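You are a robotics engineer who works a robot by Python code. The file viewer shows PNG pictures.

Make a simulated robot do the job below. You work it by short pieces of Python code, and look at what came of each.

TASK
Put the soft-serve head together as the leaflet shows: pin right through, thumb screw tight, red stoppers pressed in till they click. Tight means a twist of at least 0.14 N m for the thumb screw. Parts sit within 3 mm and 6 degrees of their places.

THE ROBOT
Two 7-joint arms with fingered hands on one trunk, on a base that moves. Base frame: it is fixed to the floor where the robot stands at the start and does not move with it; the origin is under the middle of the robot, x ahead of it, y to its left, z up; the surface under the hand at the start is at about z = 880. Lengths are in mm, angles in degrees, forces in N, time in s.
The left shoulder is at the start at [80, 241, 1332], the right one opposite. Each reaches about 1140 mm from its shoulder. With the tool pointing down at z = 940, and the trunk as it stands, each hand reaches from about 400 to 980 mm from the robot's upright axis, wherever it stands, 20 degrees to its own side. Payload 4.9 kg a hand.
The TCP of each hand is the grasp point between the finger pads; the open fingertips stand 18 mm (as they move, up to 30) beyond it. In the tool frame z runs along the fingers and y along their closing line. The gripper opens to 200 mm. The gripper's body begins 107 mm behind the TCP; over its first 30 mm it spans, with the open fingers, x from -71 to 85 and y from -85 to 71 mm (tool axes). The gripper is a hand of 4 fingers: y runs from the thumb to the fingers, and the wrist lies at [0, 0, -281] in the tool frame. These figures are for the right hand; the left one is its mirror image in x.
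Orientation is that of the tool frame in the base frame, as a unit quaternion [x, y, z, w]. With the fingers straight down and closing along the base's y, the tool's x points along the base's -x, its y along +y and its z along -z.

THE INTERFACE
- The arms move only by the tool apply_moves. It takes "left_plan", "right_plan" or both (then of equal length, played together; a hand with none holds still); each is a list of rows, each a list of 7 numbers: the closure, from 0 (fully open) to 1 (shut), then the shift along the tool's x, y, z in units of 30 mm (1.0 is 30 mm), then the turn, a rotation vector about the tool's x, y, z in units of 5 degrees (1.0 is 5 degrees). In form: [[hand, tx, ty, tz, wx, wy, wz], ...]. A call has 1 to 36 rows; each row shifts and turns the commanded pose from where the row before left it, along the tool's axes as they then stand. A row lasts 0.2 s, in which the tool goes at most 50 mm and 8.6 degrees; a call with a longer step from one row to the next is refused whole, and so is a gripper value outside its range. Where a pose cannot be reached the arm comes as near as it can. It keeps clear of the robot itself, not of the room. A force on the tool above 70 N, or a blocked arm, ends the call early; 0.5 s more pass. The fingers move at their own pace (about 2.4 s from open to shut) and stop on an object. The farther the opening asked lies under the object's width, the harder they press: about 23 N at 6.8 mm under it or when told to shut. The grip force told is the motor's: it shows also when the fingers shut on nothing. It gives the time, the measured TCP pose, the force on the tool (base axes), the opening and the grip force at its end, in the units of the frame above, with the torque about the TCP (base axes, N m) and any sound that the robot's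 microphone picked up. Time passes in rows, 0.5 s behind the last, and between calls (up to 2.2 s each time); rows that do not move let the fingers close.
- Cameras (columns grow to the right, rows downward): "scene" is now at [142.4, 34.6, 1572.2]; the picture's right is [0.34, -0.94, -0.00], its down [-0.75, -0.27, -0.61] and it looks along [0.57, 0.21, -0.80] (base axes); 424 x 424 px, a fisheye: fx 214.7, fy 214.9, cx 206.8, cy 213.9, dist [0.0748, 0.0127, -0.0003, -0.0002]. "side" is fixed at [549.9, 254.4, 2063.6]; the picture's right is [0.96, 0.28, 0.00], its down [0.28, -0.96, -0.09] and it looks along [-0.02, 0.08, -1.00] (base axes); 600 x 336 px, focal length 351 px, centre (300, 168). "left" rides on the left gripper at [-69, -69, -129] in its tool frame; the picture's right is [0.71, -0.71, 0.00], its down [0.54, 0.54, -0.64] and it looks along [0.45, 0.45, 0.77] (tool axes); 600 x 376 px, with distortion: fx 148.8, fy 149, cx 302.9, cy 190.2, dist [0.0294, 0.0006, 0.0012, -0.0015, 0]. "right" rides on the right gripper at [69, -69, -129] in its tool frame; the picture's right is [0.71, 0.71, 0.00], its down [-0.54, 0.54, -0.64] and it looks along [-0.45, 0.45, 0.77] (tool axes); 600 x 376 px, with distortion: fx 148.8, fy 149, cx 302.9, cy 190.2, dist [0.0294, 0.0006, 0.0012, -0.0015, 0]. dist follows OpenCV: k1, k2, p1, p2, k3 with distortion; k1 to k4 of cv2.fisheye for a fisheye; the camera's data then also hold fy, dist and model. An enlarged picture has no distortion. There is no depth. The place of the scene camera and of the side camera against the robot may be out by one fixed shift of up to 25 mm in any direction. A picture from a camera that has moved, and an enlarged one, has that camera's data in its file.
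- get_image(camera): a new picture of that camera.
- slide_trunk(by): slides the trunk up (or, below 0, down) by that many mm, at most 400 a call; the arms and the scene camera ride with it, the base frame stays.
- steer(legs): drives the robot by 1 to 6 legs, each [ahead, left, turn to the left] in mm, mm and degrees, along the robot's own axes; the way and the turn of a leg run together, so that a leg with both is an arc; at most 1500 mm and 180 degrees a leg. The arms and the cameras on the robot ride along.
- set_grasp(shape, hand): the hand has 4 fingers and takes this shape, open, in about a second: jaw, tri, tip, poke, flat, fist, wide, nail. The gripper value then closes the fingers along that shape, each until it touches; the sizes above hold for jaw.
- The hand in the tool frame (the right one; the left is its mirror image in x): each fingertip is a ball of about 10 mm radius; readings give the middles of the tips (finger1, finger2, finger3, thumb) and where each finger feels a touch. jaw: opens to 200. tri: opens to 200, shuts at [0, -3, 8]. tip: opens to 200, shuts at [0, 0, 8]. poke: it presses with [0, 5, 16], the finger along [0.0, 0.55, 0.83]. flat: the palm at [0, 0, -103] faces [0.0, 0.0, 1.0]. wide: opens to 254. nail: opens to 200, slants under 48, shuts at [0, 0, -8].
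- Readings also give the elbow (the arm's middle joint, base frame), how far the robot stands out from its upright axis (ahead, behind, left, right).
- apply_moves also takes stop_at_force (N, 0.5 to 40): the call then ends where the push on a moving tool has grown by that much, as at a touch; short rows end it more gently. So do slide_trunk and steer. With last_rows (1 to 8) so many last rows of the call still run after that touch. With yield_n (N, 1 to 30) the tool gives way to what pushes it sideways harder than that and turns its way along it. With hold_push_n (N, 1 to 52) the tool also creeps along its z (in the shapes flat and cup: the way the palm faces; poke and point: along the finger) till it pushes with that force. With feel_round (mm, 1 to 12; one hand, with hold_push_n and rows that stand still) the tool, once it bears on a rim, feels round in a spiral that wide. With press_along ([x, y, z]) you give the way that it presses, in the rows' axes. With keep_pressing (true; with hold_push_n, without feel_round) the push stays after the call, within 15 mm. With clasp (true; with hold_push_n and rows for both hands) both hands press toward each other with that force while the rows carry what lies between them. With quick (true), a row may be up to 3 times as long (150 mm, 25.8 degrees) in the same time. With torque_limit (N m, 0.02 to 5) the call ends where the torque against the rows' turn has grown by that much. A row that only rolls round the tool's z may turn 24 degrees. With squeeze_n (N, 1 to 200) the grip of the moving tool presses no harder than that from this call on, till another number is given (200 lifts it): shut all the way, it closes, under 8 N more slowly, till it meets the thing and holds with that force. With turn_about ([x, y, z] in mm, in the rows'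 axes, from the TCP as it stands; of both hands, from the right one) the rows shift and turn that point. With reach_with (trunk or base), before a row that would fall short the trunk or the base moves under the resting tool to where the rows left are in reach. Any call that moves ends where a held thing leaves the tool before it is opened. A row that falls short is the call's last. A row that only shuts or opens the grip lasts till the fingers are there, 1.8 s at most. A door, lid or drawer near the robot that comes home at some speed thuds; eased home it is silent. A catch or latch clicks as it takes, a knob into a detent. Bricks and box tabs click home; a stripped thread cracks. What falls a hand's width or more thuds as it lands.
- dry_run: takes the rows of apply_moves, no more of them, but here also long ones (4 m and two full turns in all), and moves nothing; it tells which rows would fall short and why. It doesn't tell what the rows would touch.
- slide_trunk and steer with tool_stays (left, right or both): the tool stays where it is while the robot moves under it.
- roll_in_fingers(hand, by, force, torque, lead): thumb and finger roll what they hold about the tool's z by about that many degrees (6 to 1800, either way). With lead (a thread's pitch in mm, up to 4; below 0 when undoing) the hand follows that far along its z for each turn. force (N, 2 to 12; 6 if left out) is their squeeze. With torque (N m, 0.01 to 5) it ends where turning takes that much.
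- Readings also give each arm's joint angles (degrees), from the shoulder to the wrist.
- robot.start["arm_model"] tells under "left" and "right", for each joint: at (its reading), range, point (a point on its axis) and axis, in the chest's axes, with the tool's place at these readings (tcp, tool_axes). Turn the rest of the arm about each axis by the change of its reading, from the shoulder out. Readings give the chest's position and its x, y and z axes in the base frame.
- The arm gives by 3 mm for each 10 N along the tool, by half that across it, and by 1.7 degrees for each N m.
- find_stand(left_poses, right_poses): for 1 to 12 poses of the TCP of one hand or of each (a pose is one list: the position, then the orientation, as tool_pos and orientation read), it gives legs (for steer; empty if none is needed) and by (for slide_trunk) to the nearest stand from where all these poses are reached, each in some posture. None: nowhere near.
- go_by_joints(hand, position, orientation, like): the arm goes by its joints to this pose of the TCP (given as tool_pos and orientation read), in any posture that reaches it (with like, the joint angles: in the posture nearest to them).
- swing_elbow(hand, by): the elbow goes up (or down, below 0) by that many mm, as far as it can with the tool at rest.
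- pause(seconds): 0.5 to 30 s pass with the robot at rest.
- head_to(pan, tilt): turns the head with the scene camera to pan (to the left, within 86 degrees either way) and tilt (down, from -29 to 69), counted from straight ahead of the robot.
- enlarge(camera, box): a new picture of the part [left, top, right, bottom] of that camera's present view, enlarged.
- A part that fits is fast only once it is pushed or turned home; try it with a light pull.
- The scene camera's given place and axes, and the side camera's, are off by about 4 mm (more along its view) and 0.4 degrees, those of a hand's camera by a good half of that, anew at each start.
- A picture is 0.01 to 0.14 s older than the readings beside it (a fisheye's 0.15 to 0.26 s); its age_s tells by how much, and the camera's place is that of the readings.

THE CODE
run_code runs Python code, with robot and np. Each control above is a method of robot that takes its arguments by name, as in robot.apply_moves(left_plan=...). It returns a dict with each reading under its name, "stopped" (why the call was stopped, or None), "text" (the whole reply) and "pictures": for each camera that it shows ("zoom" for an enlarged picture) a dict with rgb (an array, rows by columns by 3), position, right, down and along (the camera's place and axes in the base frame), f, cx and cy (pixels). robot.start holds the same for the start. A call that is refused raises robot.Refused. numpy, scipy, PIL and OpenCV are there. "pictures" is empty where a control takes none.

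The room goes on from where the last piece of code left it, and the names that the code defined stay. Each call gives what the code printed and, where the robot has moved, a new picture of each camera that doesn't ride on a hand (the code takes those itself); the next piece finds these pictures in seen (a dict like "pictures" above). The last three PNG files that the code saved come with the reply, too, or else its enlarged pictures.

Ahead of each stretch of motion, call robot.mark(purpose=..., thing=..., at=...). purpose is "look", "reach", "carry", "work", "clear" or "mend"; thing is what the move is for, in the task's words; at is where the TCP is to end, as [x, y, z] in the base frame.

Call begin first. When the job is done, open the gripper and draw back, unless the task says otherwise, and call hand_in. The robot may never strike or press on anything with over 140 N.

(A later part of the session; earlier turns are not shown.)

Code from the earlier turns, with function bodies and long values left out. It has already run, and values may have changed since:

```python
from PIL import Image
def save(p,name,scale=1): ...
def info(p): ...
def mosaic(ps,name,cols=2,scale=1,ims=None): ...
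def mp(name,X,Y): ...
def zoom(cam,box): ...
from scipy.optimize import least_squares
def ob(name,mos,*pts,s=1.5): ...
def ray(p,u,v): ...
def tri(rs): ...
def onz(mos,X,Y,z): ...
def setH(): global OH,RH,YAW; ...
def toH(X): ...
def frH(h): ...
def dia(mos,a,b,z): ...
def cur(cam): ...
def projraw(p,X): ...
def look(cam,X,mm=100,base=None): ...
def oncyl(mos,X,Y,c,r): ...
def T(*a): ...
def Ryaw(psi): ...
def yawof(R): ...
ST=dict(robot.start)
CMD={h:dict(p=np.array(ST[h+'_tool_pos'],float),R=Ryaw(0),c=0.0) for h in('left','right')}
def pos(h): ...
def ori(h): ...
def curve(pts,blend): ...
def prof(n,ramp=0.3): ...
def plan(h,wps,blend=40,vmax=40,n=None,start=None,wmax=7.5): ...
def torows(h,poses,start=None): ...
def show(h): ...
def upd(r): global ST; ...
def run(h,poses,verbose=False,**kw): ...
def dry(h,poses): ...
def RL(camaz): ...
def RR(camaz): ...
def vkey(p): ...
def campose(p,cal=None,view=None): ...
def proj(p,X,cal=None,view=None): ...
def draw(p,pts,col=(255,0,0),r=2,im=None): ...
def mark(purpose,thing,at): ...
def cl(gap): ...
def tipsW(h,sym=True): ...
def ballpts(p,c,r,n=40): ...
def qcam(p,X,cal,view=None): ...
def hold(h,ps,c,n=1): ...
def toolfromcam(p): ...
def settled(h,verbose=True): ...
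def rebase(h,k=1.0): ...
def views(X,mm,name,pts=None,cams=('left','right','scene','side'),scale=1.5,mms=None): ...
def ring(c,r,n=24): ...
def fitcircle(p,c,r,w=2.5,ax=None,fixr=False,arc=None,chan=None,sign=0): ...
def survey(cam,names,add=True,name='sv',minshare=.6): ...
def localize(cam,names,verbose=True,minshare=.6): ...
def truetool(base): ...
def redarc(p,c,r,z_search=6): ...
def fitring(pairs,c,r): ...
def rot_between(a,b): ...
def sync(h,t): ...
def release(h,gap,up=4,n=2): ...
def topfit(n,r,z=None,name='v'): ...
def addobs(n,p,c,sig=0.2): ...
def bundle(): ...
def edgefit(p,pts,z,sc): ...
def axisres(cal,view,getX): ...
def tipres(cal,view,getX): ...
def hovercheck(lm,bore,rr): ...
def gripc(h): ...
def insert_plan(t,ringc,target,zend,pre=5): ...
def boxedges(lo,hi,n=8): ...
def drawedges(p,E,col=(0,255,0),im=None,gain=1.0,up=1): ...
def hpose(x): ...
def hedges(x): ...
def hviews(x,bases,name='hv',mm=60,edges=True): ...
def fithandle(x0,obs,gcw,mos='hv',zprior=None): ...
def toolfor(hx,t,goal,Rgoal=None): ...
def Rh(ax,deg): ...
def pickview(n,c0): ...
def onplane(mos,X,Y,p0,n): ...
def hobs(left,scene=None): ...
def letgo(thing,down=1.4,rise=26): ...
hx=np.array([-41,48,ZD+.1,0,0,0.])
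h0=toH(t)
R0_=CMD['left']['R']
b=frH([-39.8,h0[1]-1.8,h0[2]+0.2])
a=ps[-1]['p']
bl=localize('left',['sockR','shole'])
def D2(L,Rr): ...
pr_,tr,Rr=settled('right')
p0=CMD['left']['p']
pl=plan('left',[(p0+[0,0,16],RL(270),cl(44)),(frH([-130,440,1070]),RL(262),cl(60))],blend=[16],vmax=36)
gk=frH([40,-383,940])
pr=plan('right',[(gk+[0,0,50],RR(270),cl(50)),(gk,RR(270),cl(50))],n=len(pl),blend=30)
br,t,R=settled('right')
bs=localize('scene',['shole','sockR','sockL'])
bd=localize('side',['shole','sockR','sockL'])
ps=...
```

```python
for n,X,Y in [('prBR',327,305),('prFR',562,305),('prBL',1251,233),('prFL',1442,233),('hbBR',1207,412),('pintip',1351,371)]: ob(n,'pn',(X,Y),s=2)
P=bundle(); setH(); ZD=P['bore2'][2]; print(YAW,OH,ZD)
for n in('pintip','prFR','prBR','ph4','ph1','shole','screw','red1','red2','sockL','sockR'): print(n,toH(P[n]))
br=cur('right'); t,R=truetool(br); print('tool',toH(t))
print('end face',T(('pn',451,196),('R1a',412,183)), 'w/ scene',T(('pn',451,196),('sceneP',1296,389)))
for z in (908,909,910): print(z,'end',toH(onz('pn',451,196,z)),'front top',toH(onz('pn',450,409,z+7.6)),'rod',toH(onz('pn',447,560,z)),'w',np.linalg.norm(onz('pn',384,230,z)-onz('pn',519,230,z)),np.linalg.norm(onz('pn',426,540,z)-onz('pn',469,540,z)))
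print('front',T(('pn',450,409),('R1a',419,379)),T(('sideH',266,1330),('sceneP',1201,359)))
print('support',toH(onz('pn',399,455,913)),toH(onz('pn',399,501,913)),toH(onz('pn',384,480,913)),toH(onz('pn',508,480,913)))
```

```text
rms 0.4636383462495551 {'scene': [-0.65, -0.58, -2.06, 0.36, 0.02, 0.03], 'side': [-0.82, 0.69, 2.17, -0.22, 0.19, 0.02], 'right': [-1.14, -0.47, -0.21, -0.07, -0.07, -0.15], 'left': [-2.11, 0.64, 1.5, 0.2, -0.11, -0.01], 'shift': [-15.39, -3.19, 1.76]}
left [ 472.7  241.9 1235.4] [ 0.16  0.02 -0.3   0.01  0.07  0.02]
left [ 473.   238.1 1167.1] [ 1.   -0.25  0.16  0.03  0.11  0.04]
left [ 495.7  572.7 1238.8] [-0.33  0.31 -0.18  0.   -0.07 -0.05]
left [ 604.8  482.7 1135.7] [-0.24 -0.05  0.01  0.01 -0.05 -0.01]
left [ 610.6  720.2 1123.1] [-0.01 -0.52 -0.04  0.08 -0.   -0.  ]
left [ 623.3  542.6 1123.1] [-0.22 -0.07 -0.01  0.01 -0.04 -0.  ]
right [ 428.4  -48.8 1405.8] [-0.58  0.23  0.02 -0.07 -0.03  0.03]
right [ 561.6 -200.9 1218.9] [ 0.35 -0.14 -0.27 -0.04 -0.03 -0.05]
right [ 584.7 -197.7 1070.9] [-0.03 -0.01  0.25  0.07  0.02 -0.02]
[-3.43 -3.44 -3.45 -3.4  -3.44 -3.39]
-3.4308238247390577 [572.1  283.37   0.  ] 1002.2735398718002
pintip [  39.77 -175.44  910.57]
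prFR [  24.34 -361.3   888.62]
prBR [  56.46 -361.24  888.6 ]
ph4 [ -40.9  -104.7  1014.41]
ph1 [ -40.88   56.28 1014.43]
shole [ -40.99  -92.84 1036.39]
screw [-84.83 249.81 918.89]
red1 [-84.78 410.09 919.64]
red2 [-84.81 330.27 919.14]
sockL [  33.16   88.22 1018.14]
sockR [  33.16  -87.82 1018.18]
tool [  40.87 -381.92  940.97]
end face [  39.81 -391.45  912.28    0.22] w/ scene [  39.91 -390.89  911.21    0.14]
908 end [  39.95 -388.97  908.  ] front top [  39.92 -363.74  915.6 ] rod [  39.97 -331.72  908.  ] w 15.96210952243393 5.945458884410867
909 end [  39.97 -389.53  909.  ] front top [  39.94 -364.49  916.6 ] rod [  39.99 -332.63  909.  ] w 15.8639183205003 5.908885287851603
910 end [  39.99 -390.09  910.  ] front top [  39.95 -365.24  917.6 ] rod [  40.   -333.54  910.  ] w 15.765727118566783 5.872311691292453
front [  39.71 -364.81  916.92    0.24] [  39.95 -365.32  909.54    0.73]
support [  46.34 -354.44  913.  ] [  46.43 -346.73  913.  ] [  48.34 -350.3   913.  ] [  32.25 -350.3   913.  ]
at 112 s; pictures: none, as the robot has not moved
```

```python
sync('right',t-RH@[0.3,0.4,0.4]); g=frH([39.9,-378.6,919.0])
mark('reach','pin',g)
ps=plan('right',[(g+[0,0,8],None,cl(46)),(g,None,cl(42))],blend=6,n=5); run('right',ps)
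br,t,R=settled('right')
tw=pos('right')+np.array(ST['right_fingertips'])@ori('right').T
ps=[look('right',frH([40,-378,910]),70,br),look('scene',frH([40,-378,910]),100)]
mosaic(ps,'pn2',2,1.5,ims=[draw(p,np.r_[frH([[39.9,-391,910],[39.9,-365.3,917.8],[40,-378.3,918]]),[t-[0,0,8]]],r=1) for p in ps])
```

```text
right t 114.0 posH [  39.74 -378.67  917.9 ] meas-cmd [-0.16 -0.07 -1.1 ] yawH 44.91 zaxisH(deg) [-0.26  0.01] F_H [ 0.71 -0.16 -0.3 ] T_H [-0.02 -0.03 -0.02] gap 42.3 grip 0.0
   tips [[30.0, -0.1, 7.5], [0.2, 29.7, 7.4], [-30.1, 0.2, 7.3], [0.2, -29.5, 7.9]] j [39.9, 79.7, -99.1, 116.5, 75.9, -86.4, -53.6] stopped None {}
settled right [  39.44 -377.71  919.75] vs cmd [-0.46  0.89  0.75] yaw 44.87 tilt [-0.17 -0.11]
at 114 s; pictures: scene, side, pn2.png
```

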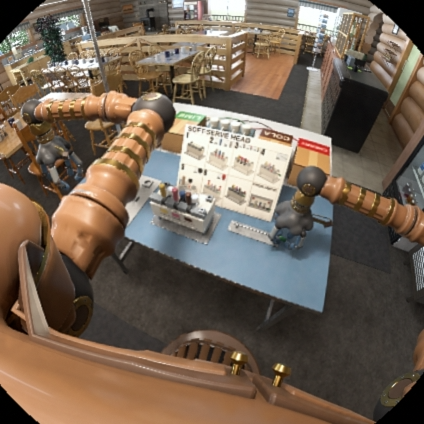

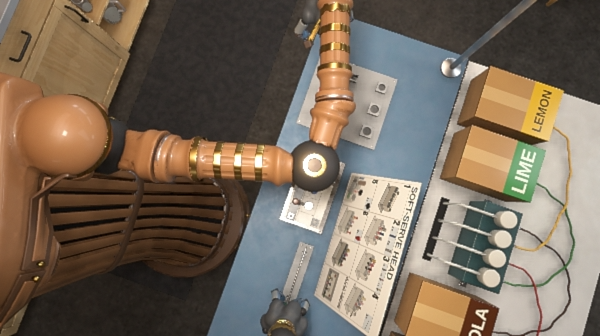

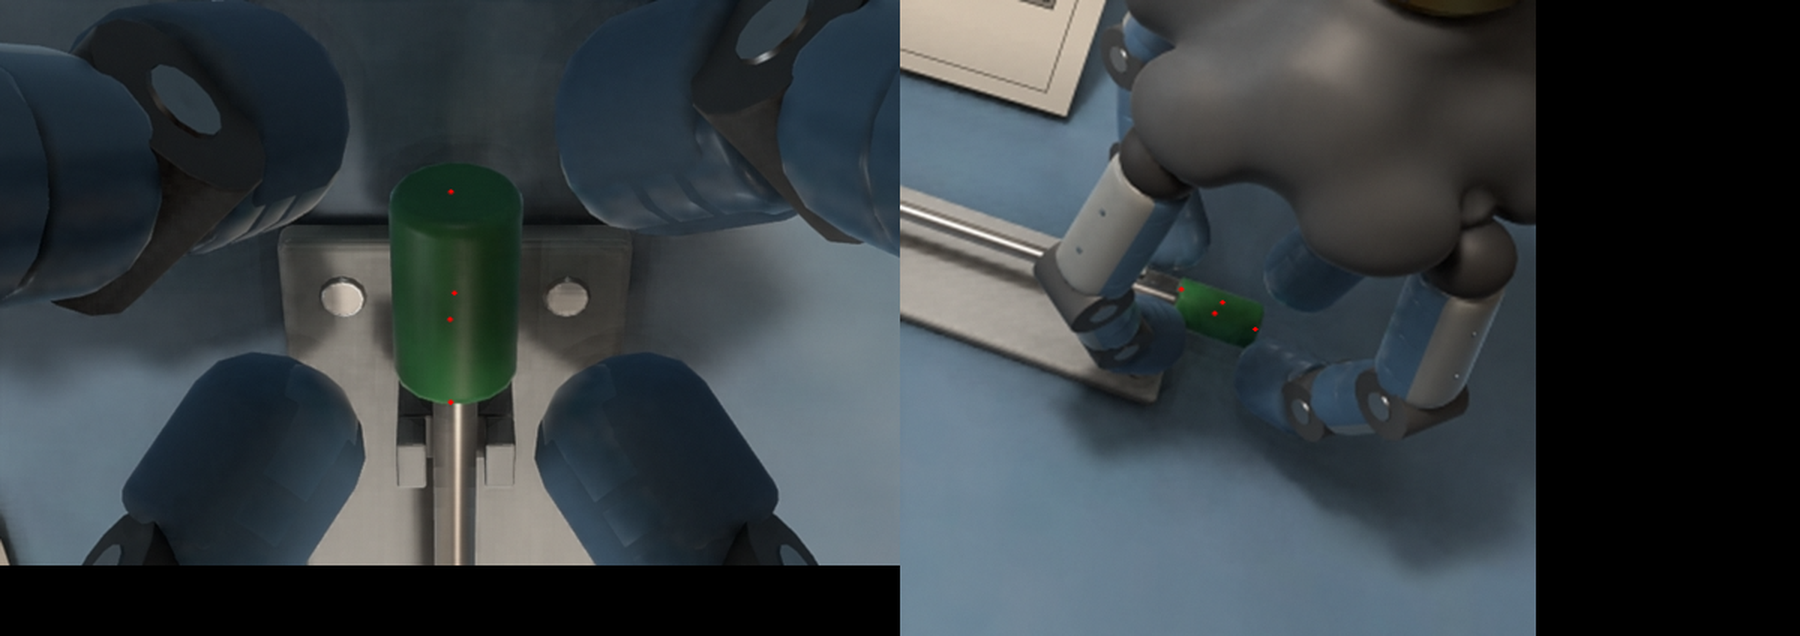

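```python
ps=[dict(CMD['right'],p=CMD['right']['p']+RH@[0,-0.4,-0.5],c=cl(32))]; ps=hold('right',ps,cl(16),2); run('right',ps)
br,t,R=settled('right')
ps=[look('right',frH([40,-378,910]),70,br),look('right',frH([40,-190,905]),90,br),look('scene',frH([40,-378,910]),100)]
mosaic(ps,'pn2',2,1.5,ims=[draw(p,np.r_[frH([[39.9,-391,910],[39.9,-365.3,917.8],[39.8,-175.4,910.5]])],r=1) for p in ps])
```

```text
right t 115.6 posH [  39.68 -379.37  919.1 ] meas-cmd [-0.22 -0.37  0.6 ] yawH 45.12 zaxisH(deg) [-0.21 -0.09] F_H [ 0.09 -1.5   0.6 ] T_H [-0.04 -0.04  0.  ] gap 24.1 grip 22.8
   tips [[12.5, 1.1, 2.9], [3.5, 14.0, 3.8], [-15.7, -4.8, 5.1], [-0.3, -9.7, 1.4]] j [39.9, 79.7, -99.2, 116.6, 75.8, -86.4, -53.6] stopped None {'left_mean force': [-0.06, 0.04, 0.05], 'right_mean force': [-0.07, -0.38, 0.23], 'right_touch': [[8.2, 0.6, 9.0], [0.0, 10.5, 12.3], [-11.5, 0.2, 13.4], [-0.2, -7.1, 8.4]]}
settled right [  39.12 -378.27  919.13] vs cmd [-0.78  0.73  0.63] yaw 45.01 tilt [-0.18 -0.  ]
at 116 s; pictures: scene, side, pn2.png
```

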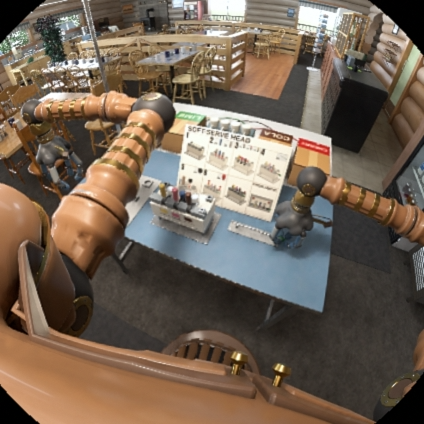

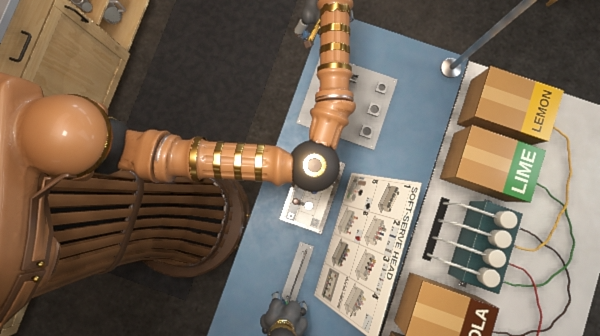

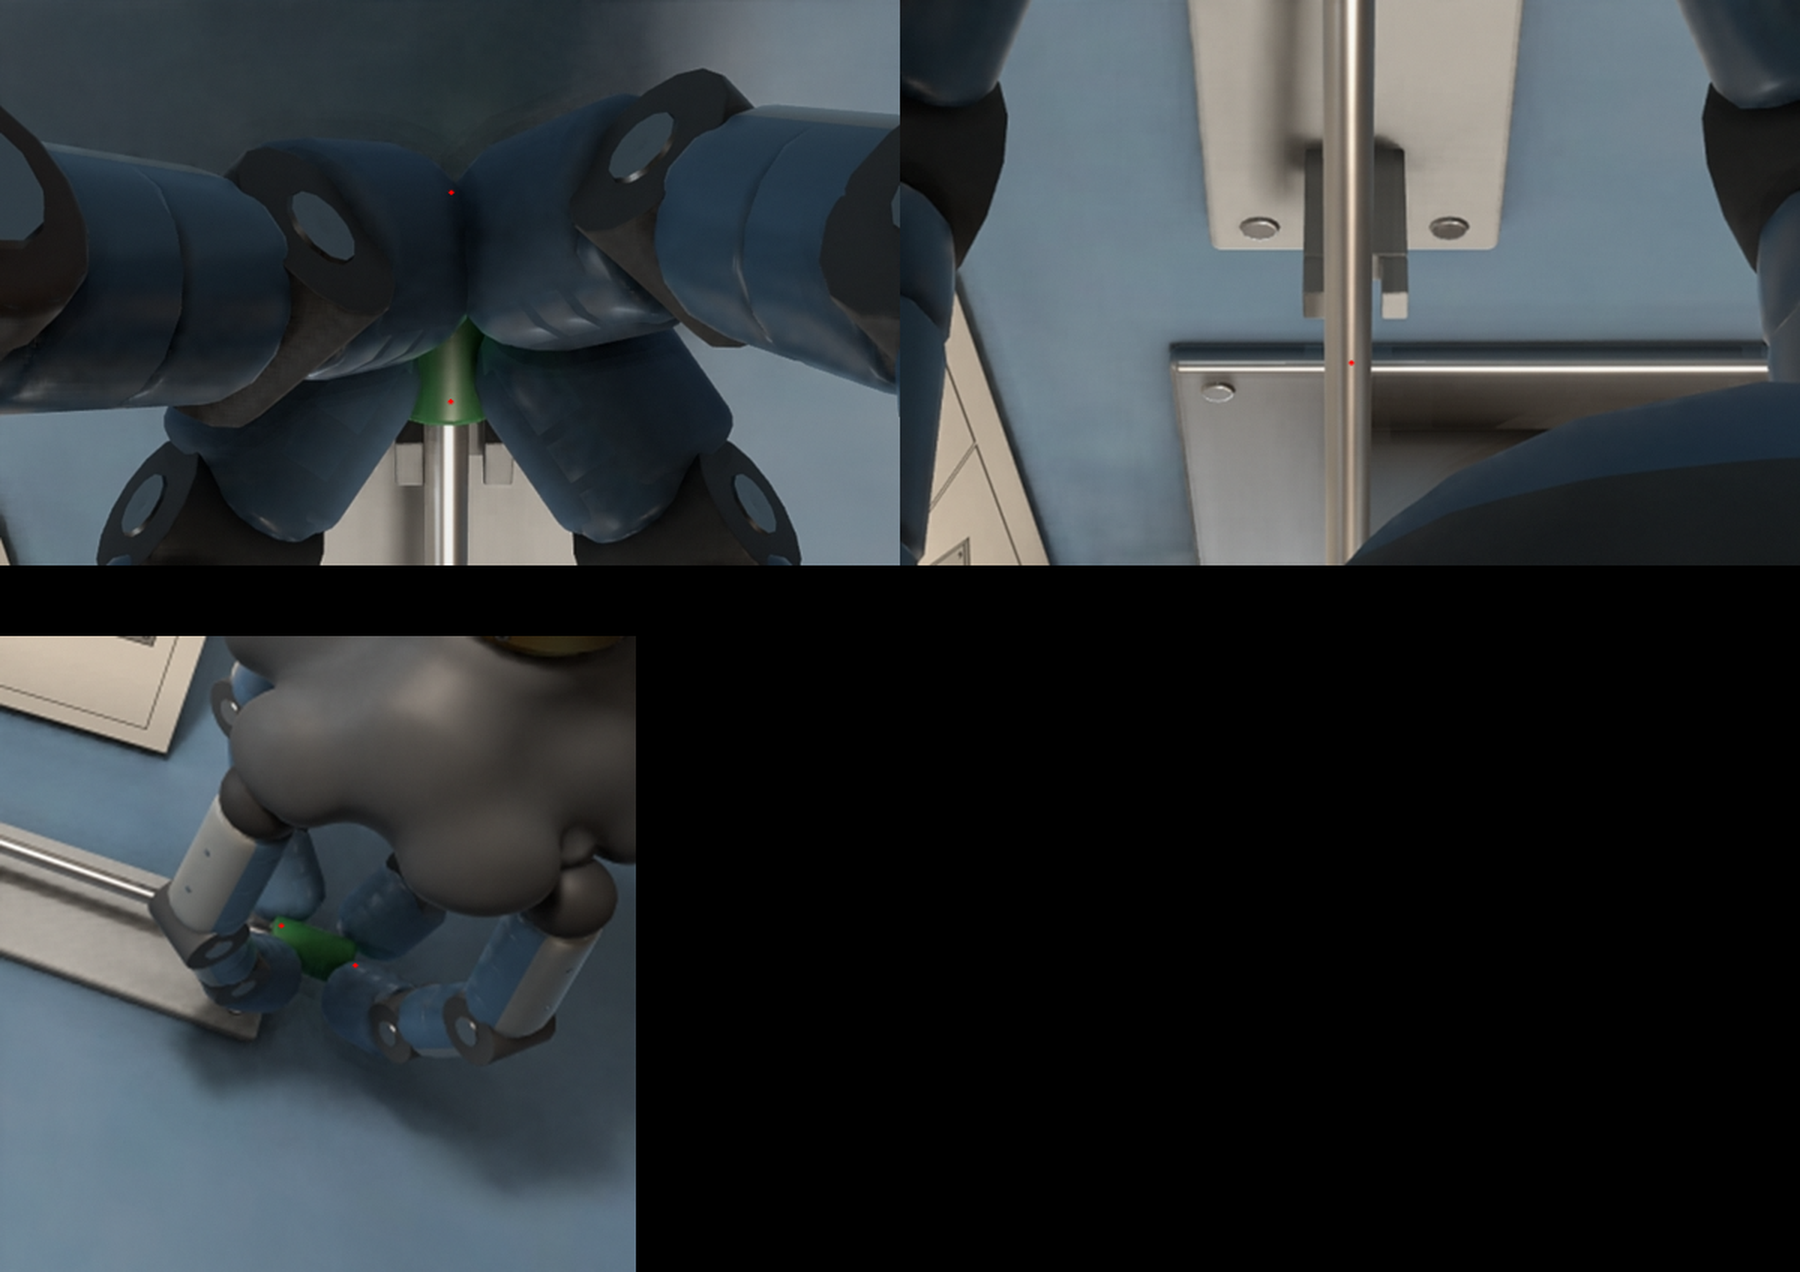

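```python
bs=localize('scene',['shole','sockR','sockL']); bd=localize('side',['shole','sockR','sockL'])
ps=[look('scene',frH([40,-350,915]),100,bs),look('scene',frH([40,-220,930]),100,bs),look('side',frH([40,-200,930]),110,bd),look('side',frH([40,-340,910]),110,bd)]
mosaic(ps,'pn3',2,1.5)
a=look('scene',frH([40,-372,910]),100,bs); im=Image.fromarray(a['rgb']).crop((130,130,294,294)).resize((984,984),Image.LANCZOS); im=Image.fromarray((255*(np.asarray(im)/255.)**.65).astype(np.uint8)); im.save('z.png')
```

```text
scene view fix [-0.05 -0.12  0.22 -0.    0.01  0.02] on [('shole', [-0.2, -0.0]), ('sockR', [-0.1, -0.0]), ('sockL', [-0.2, 0.1])] res 0.3
side view fix [-0.    0.01  0.02  0.01 -0.02 -0.05] on [('shole', [0.2, -0.1]), ('sockR', [0.3, -0.2])] res 0.2
at 116 s; pictures: pn3.png, z.png
```

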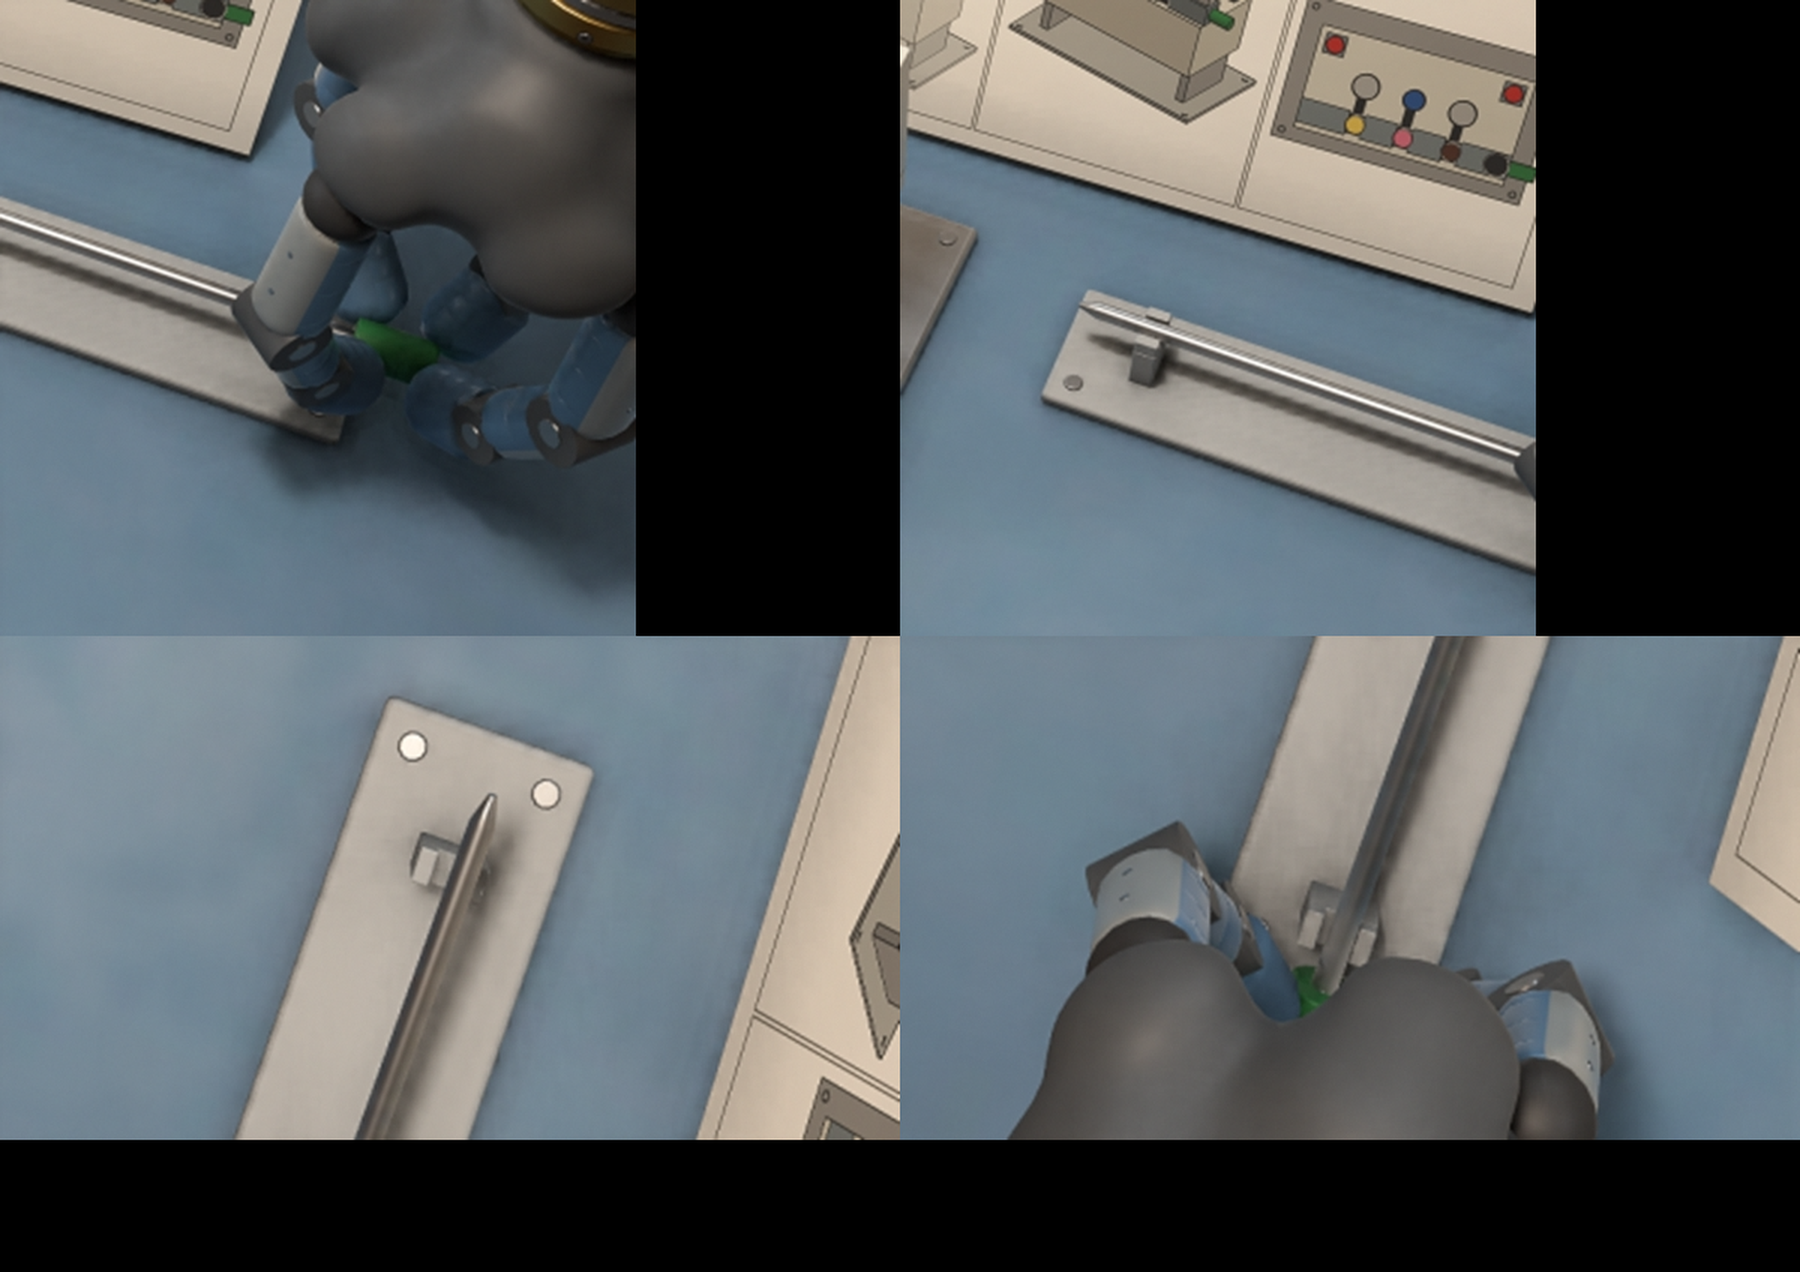

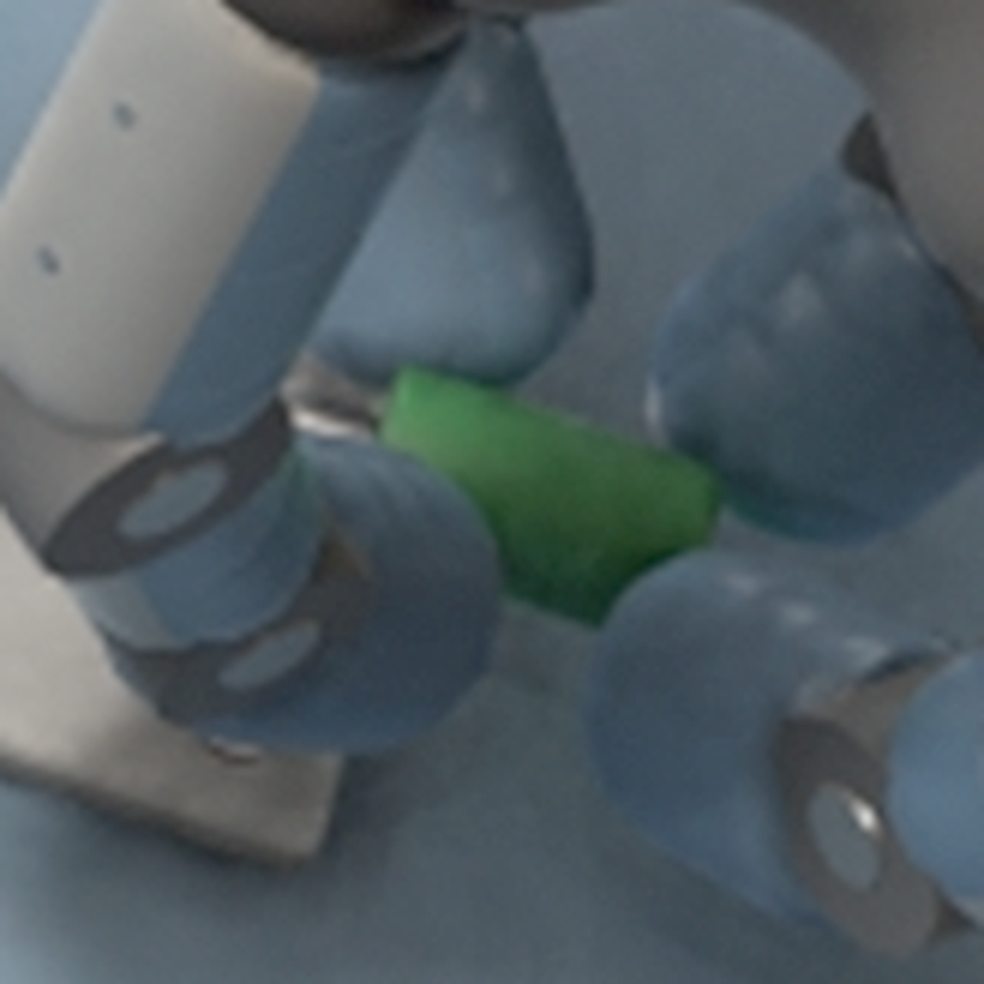

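```python
r=upd(robot.pause(seconds=0.6)); show('right'); print(r['text'][-600:])
br=cur('right'); bs=cur('scene'); bd=cur('side')
ps=[look('scene',frH([40,-350,915]),100,bs),look('scene',frH([40,-220,930]),100,bs),look('side',frH([40,-260,930]),200,bd),look('right',frH([40,-350,910]),130,br)]
mosaic(ps,'pn3',2,1.5)
```

```text
right t 116.2 posH [  39.77 -379.17  919.  ] meas-cmd [-0.13 -0.17  0.5 ] yawH 44.91 zaxisH(deg) [-0.06 -0.15] F_H [-0.08 -0.31  1.  ] T_H [-0.01 -0.   -0.02] gap 24.0 grip 23.2
   tips [[12.5, 1.1, 2.9], [3.5, 14.0, 3.8], [-15.7, -4.8, 5.1], [-0.3, -9.7, 1.4]] j [39.9, 79.7, -99.2, 116.6, 75.8, -86.4, -53.6] stopped None {'left_mean force': [-0.22, 0.13, -0.06], 'right_mean force': [0.09, 0.07, 0.01], 'right_touch': [[7.2, 0.3, 8.1], [0.9, 9.9, 12.1], [-10.5, -1.3, 11.8], [-0.8, -7.5, 7.2]]}
right_grip_force: 23.2
right_shape: jaw
right_fingertips: [[12.5, 1.1, 2.9], [3.5, 14.0, 3.8], [-15.7, -4.8, 5.1], [-0.3, -9.7, 1.4]]
right_touch: [[7.2, 0.3, 8.1], [0.9, 9.9, 12.1], [-10.5, -1.3, 11.8], [-0.8, -7.5, 7.2]]
right_joint angles: [39.9, 79.7, -99.2, 116.6, 75.8, -86.4, -53.6]
right_elbow: [442.8, -489.9, 1245.0]
trunk travel left (down, up): [-348.0, 492.0]
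robot x, y, heading: [-2.5, 0.1, 0.2]
stands out: [662.0, 299.0, 812.0, 561.0]
chest position: [23.3, 0.7, 1331.1]
chest axes: [[0.9998, 0.0, -0.0179], [0.0, 1.0, -0.0008], [0.0179, 0.0008, 0.9998]]
head pan, tilt: [20.0, 51.8]
at 116 s; pictures: scene, side, pn3.png
```

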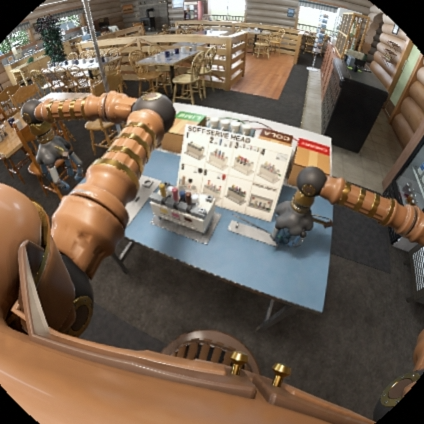

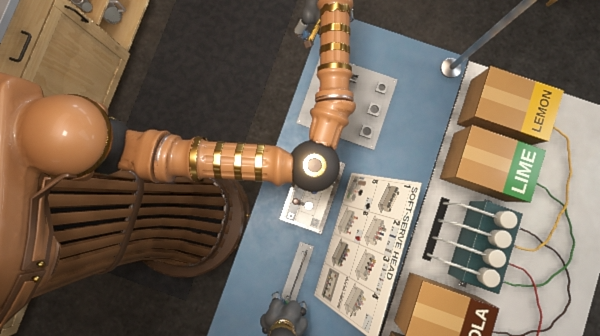

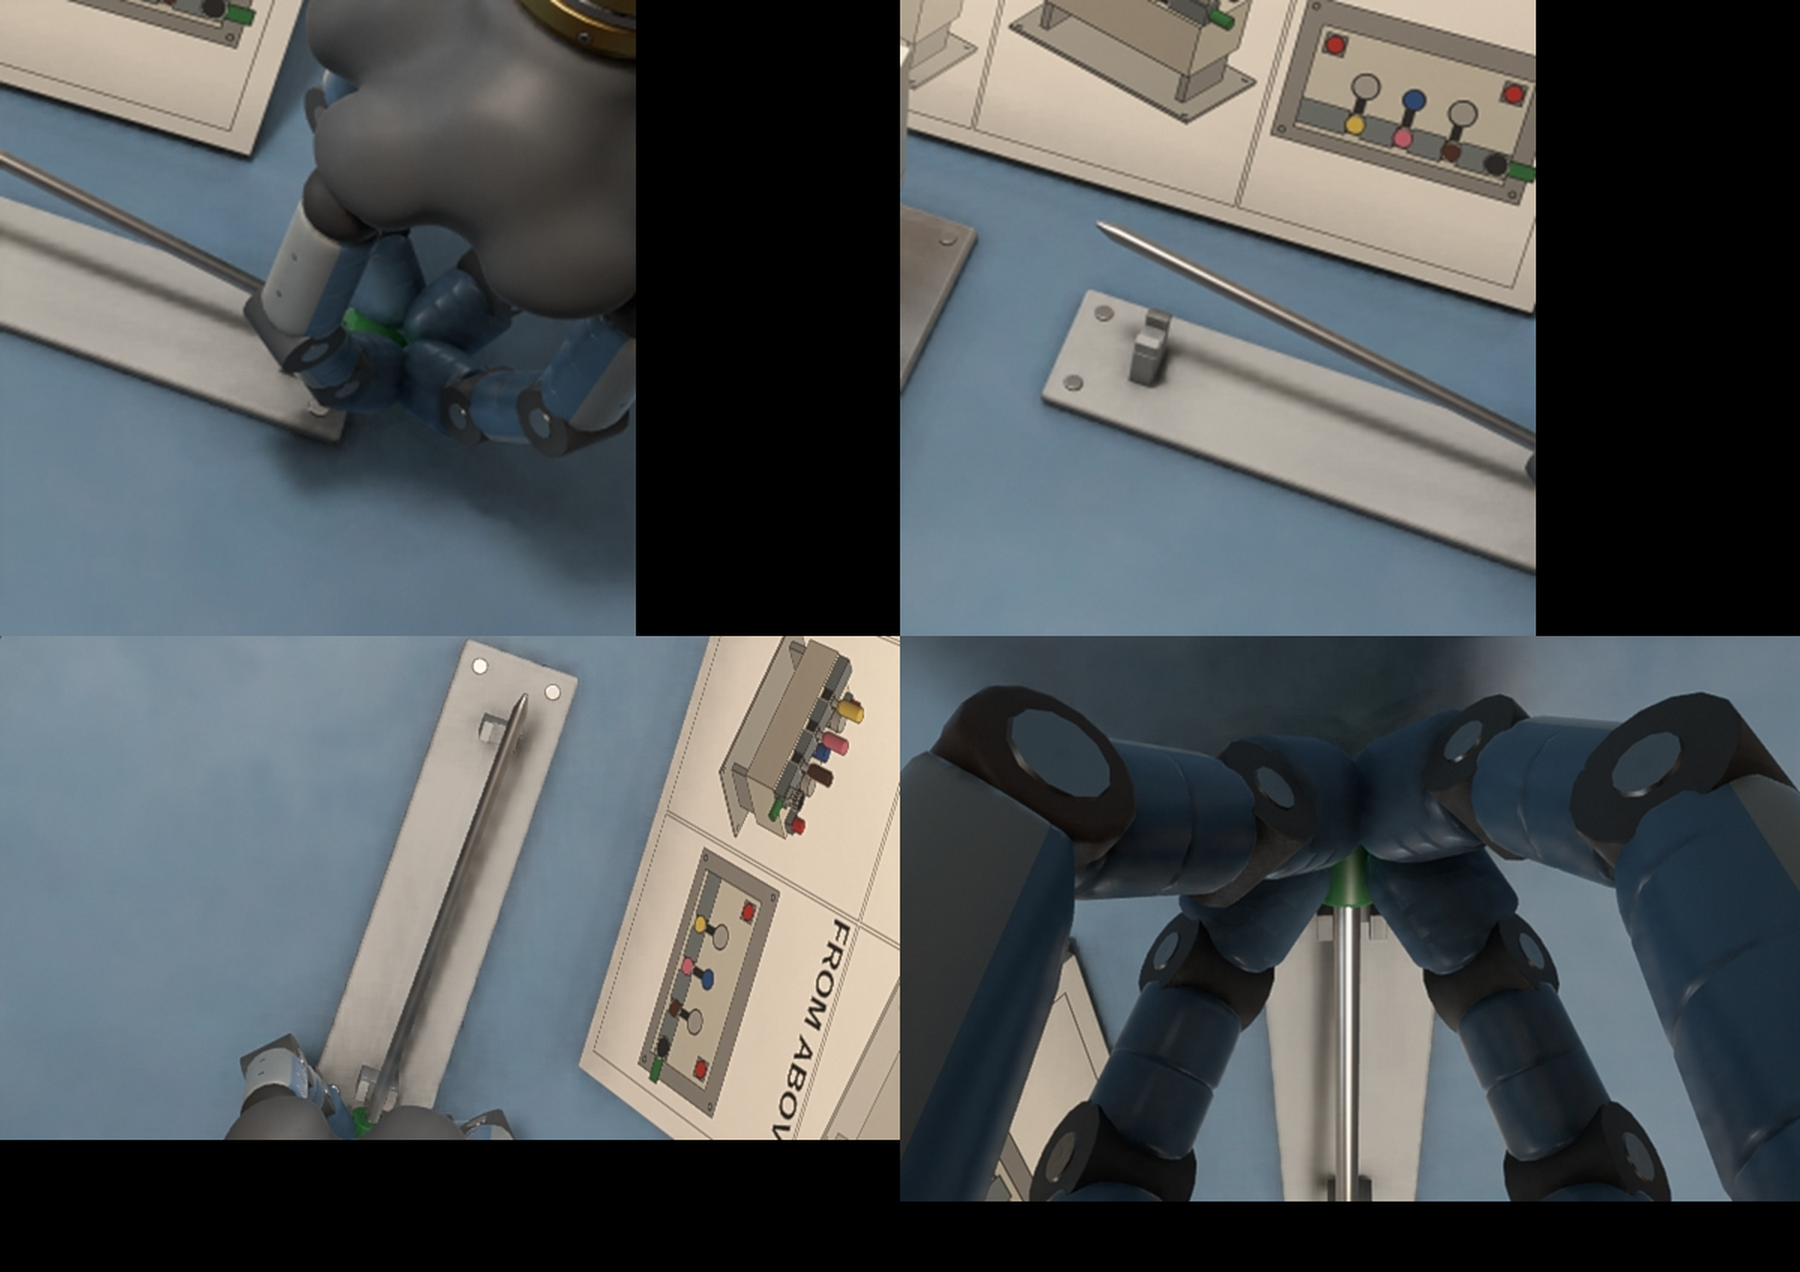

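```python
def fitline(obs,x0):
    """rod line in the head frame: x=a+b*s, z=c+d*s with s=y-y0; obs: (mosaic,X,Y)"""
    rs=[ray(*mp(*o)) for o in obs]; rs=[(toH(o),d@RH) for o,d in rs]; y0=x0[0]
    def res(x):
        p0=np.array([x[0],y0,x[2]]); u=np.array([x[1],1,x[3]]); u/=np.linalg.norm(u)
        return [((o-p0)@np.cross(u,d))/np.linalg.norm(np.cross(u,d)) for o,d in rs]
    s=least_squares(res,x0[1:]); print('line at y=%.1f: x %.2f z %.2f yaw %.2f pitch %.2f'%(y0,s.x[0],s.x[2],np.degrees(np.arctan(s.x[1])),np.degrees(np.arctan(s.x[3]))),'res',s.fun.round(2)); return s.x
print('tip',T(('pn3',1098,223),('pn3',526,694)))
L_=fitline([('pn3',1098,223),('pn3',1300,321),('pn3',1520,436),('pn3',5,160),('pn3',245,283),('pn3',526,694),('pn3',372,1115),('pn3',1349,915),('pn3',1347,1195)],[-350,40,0,915,0.2])
print('knob front top',[toH(onz('pn3',1349,906,z)) for z in(918,921,924)])
t,R=toolfromcam(br); print(toH(t))
for k in('right_fingertips','right_touch'): print(toH(t+np.array(ST[k])@R.T))
```

```text
tip [  41.5  -175.31  956.22    0.43]
line at y=-350.0: x 40.63 z 913.50 yaw 0.11 pitch 14.33 res [ 0.45 -0.82  0.18 -0.02  0.36 -0.22 -0.86  0.58  0.39]
knob front top [array([  40.08, -361.06,  918.  ]), array([  40.1, -363.7,  921. ]), array([  40.11, -366.34,  924.  ])]
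[  39.2  -378.14  919.07]
[[  29.58 -386.2   916.21]
 [  26.82 -370.71  915.31]
 [  53.68 -370.43  913.92]
 [  46.27 -384.78  917.65]]
[[  33.87 -383.02  910.99]
 [  31.53 -371.78  906.99]
 [  47.51 -371.64  907.24]
 [  45.05 -382.88  911.86]]
at 116 s; pictures: none, as the robot has not moved
```

```python
sync('right',t-RH@[-0.3,0.3,0.2])
kn=frH([40.5,-378,906.3]); dR=Rh('x',-14.3)
a=frH([40.3,-378,926])+dR@(t-kn)
print(toH(a))
mark('carry','pin',a)
ps=plan('right',[(a,dR@CMD['right']['R'],None)],n=8); run('right',ps)
br=cur('right'); bs=localize('scene',['shole','sockR','sockL'],False); bd=localize('side',['shole','sockR','sockL'],False)
ps=[look('scene',frH([40,-330,925]),100,bs),look('scene',frH([40,-220,925]),100,bs),look('side',frH([40,-230,925]),140,bd),look('right',frH([40,-300,925]),130,br)]
mosaic(ps,'pn3',2,1.5)
```

```text
[  39.   -374.98  938.41]
right t 118.3 posH [  38.84 -373.81  938.  ] meas-cmd [-0.16  1.17 -0.41] yawH 44.07 zaxisH(deg) [ -0.23 -14.18] F_H [-0.6   0.06  0.  ] T_H [-0.03  0.01 -0.01] gap 23.8 grip 23.4
   tips [[11.7, 1.1, 2.4], [3.5, 14.0, 3.8], [-15.7, -4.8, 5.1], [-0.3, -9.7, 1.4]] j [29.8, 84.8, -100.5, 112.3, 79.8, -96.4, -47.8] stopped None {'right_touch': [[7.0, 0.7, 8.2], [1.0, 10.3, 12.5], [-10.6, -1.1, 13.1], None]}
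at 118 s; pictures: scene, side, pn3.png
```

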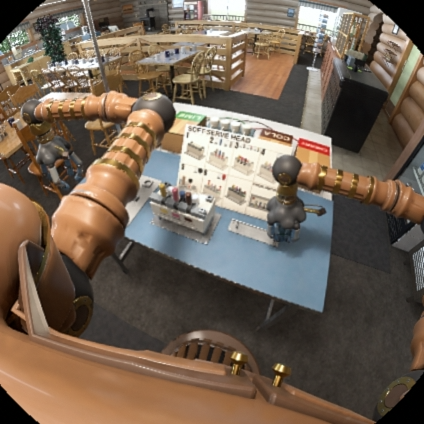

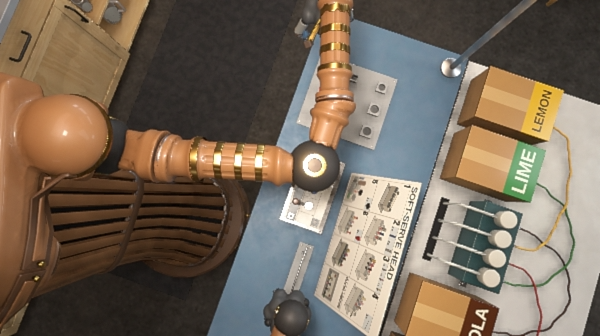

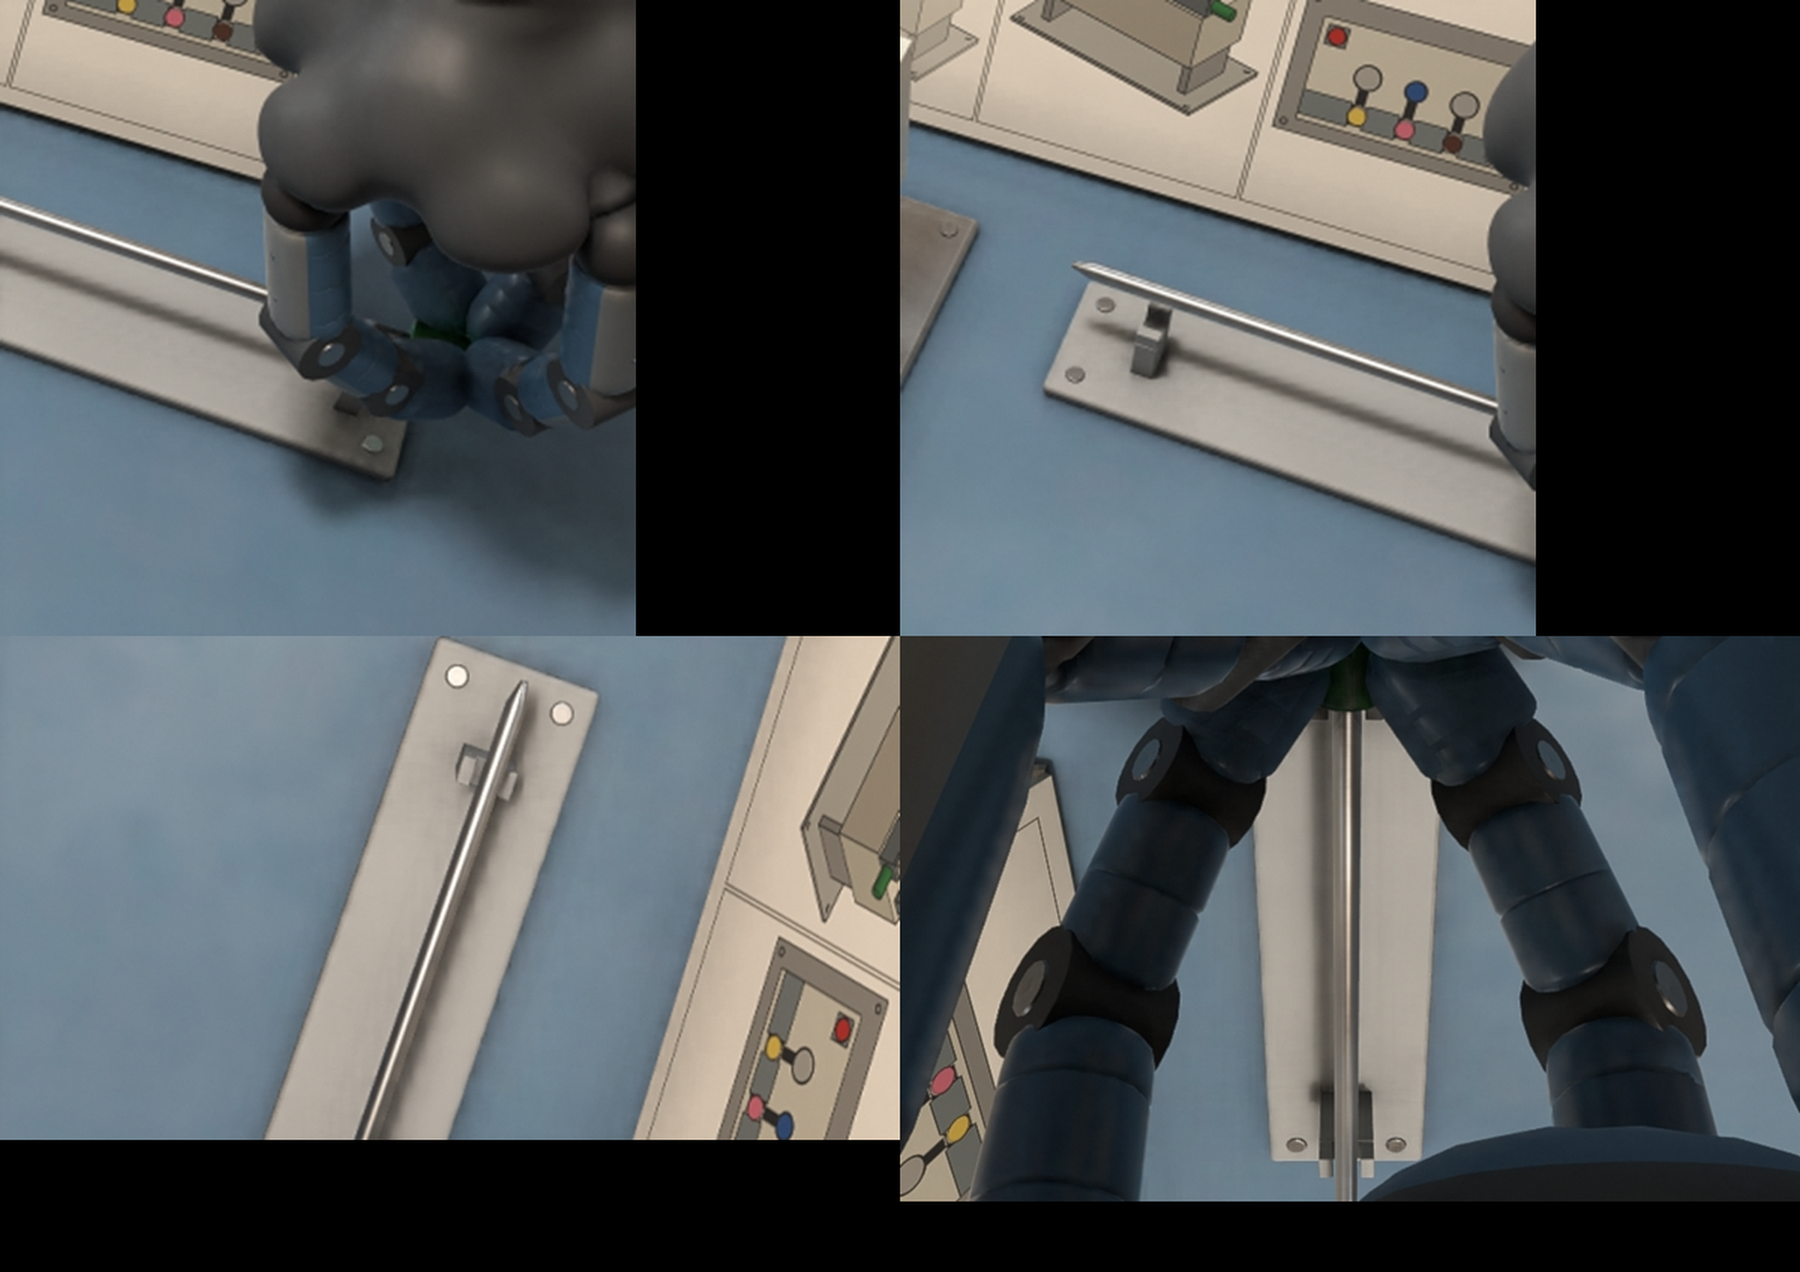

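```python
tip=T(('pn3',1072,264),('pn3',525,682)); print('tip',tip)
L_=fitline([('pn3',1072,264),('pn3',1300,341),('pn3',1490,405),('pn3',5,203),('pn3',260,293),('pn3',525,682),('pn3',369,1135),('pn3',1347,720),('pn3',1346,1195)],[-360,40,0,926,0.0])
t,R=toolfromcam(br); print(toH(t),np.degrees(R[:,2]@RH))
PX=-40.9; PZ=P['ph4'][2]; PY=-104.7
tipW=frH(tip[:3]); u=RH@np.array([L_[1],1,L_[3]]); dR=rot_between(u,RH[:,1]); Rn=dR@CMD['right']['R']
def pinpose(ytip,dz=0): return frH([PX,ytip,PZ+dz])+dR@(t-tipW)
sync('right',t)
seq=[dict(p=pinpose(y),R=Rn,c=.9) for y in(-125,-100,-50,0,30,50,65,75)]
for s_ in seq: print(toH(s_['p']),end=' ')
dry('right',seq)
```

```text
tip [  40.41 -169.36  927.36    0.34]
line at y=-360.0: x 40.71 z 925.97 yaw -0.03 pitch 0.48 res [ 0.4   0.23  0.04 -0.84  0.19  0.05 -0.28  0.17  0.03]
[  39.36 -374.75  938.87] [ -0.17 -14.13 -55.53]
[ -42.08 -330.29 1027.62] [ -42.08 -305.29 1027.62] [ -42.08 -255.29 1027.62] [ -42.08 -205.29 1027.62] [ -42.08 -175.29 1027.62] [ -42.08 -155.29 1027.62] [ -42.08 -140.29 1027.62] [ -42.08 -130.29 1027.62] every row is in reach
right fingertips at the last pose, as now bent (base frame): [[513.0, 148.0, 1027.0], [510.0, 162.0, 1021.0], [537.0, 160.0, 1020.0], [529.0, 148.0, 1026.0]]
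at 118 s; pictures: scene, side
```

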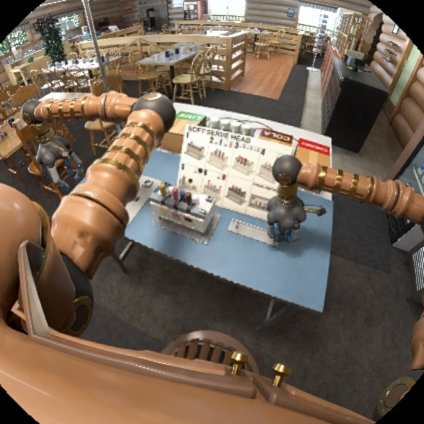

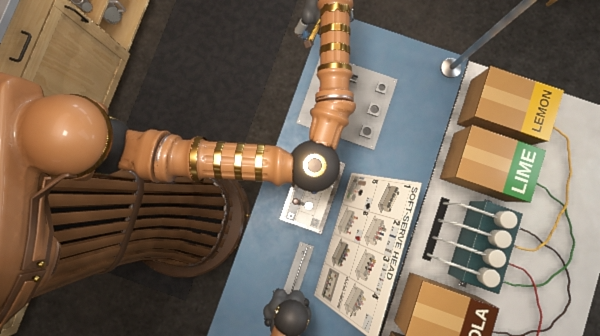

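```python
mark('carry','pin',pinpose(-114))
ps=plan('right',[(t+[0,0,25],None,None),(pinpose(-160),Rn,None),(pinpose(-114),Rn,None)],blend=[20,30],vmax=18); print(len(ps)); run('right',ps)
def pinviews(ytip,name='pv'):
    br=localize('right',['sockR','shole']); bs=localize('scene',['shole','sockR','sockL']); bd=localize('side',['shole','sockR','sockL'])
    ps=[look('side',frH([PX,-115,PZ]),60,bd),look('side',frH([PX,ytip-130,PZ]),90,bd),look('scene',frH([PX,-130,PZ]),100,bs),look('scene',frH([PX,ytip-140,PZ]),100,bs),look('right',frH([PX,-112,PZ]),45,br),look('right',frH([PX,ytip-150,PZ]),90,br)]
    ax=frH([[PX,y,PZ] for y in np.arange(-104.7,-330,-10)])
    mosaic(ps,name,2,1.5,ims=[draw(p,ax,r=.7) for p in ps]); return br
br=pinviews(-114)
```

```text
12
right t 121.1 posH [ -40.77 -319.08 1027.4 ] meas-cmd [ 1.3   0.21 -0.22] yawH 43.91 zaxisH(deg) [ -0.17 -14.89] F_H [ 0.03  1.1  -0.6 ] T_H [-0.04  0.02  0.01] gap 23.8 grip 23.1
   tips [[11.7, 1.1, 2.4], [3.5, 14.0, 3.8], [-15.7, -4.8, 5.1], [-0.3, -9.7, 1.4]] j [22.7, 92.8, -95.0, 120.6, 92.0, -99.0, -33.5] stopped None {'right_touch': [[7.1, 0.8, 7.9], [0.9, 10.1, 12.2], [-11.0, -0.7, 12.4], None]}
right no landmarks
scene view fix [ 0.04 -0.1   0.17 -0.   -0.    0.03] on [('shole', [-0.2, 0.0]), ('sockR', [0.0, 0.0]), ('sockL', [-0.2, 0.0])] res 0.4
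side view fix [-0.    0.01  0.02  0.01 -0.02 -0.05] on [('shole', [0.2, -0.1]), ('sockR', [0.3, -0.2])] res 0.2
at 121 s; pictures: scene, side, pv.png
```

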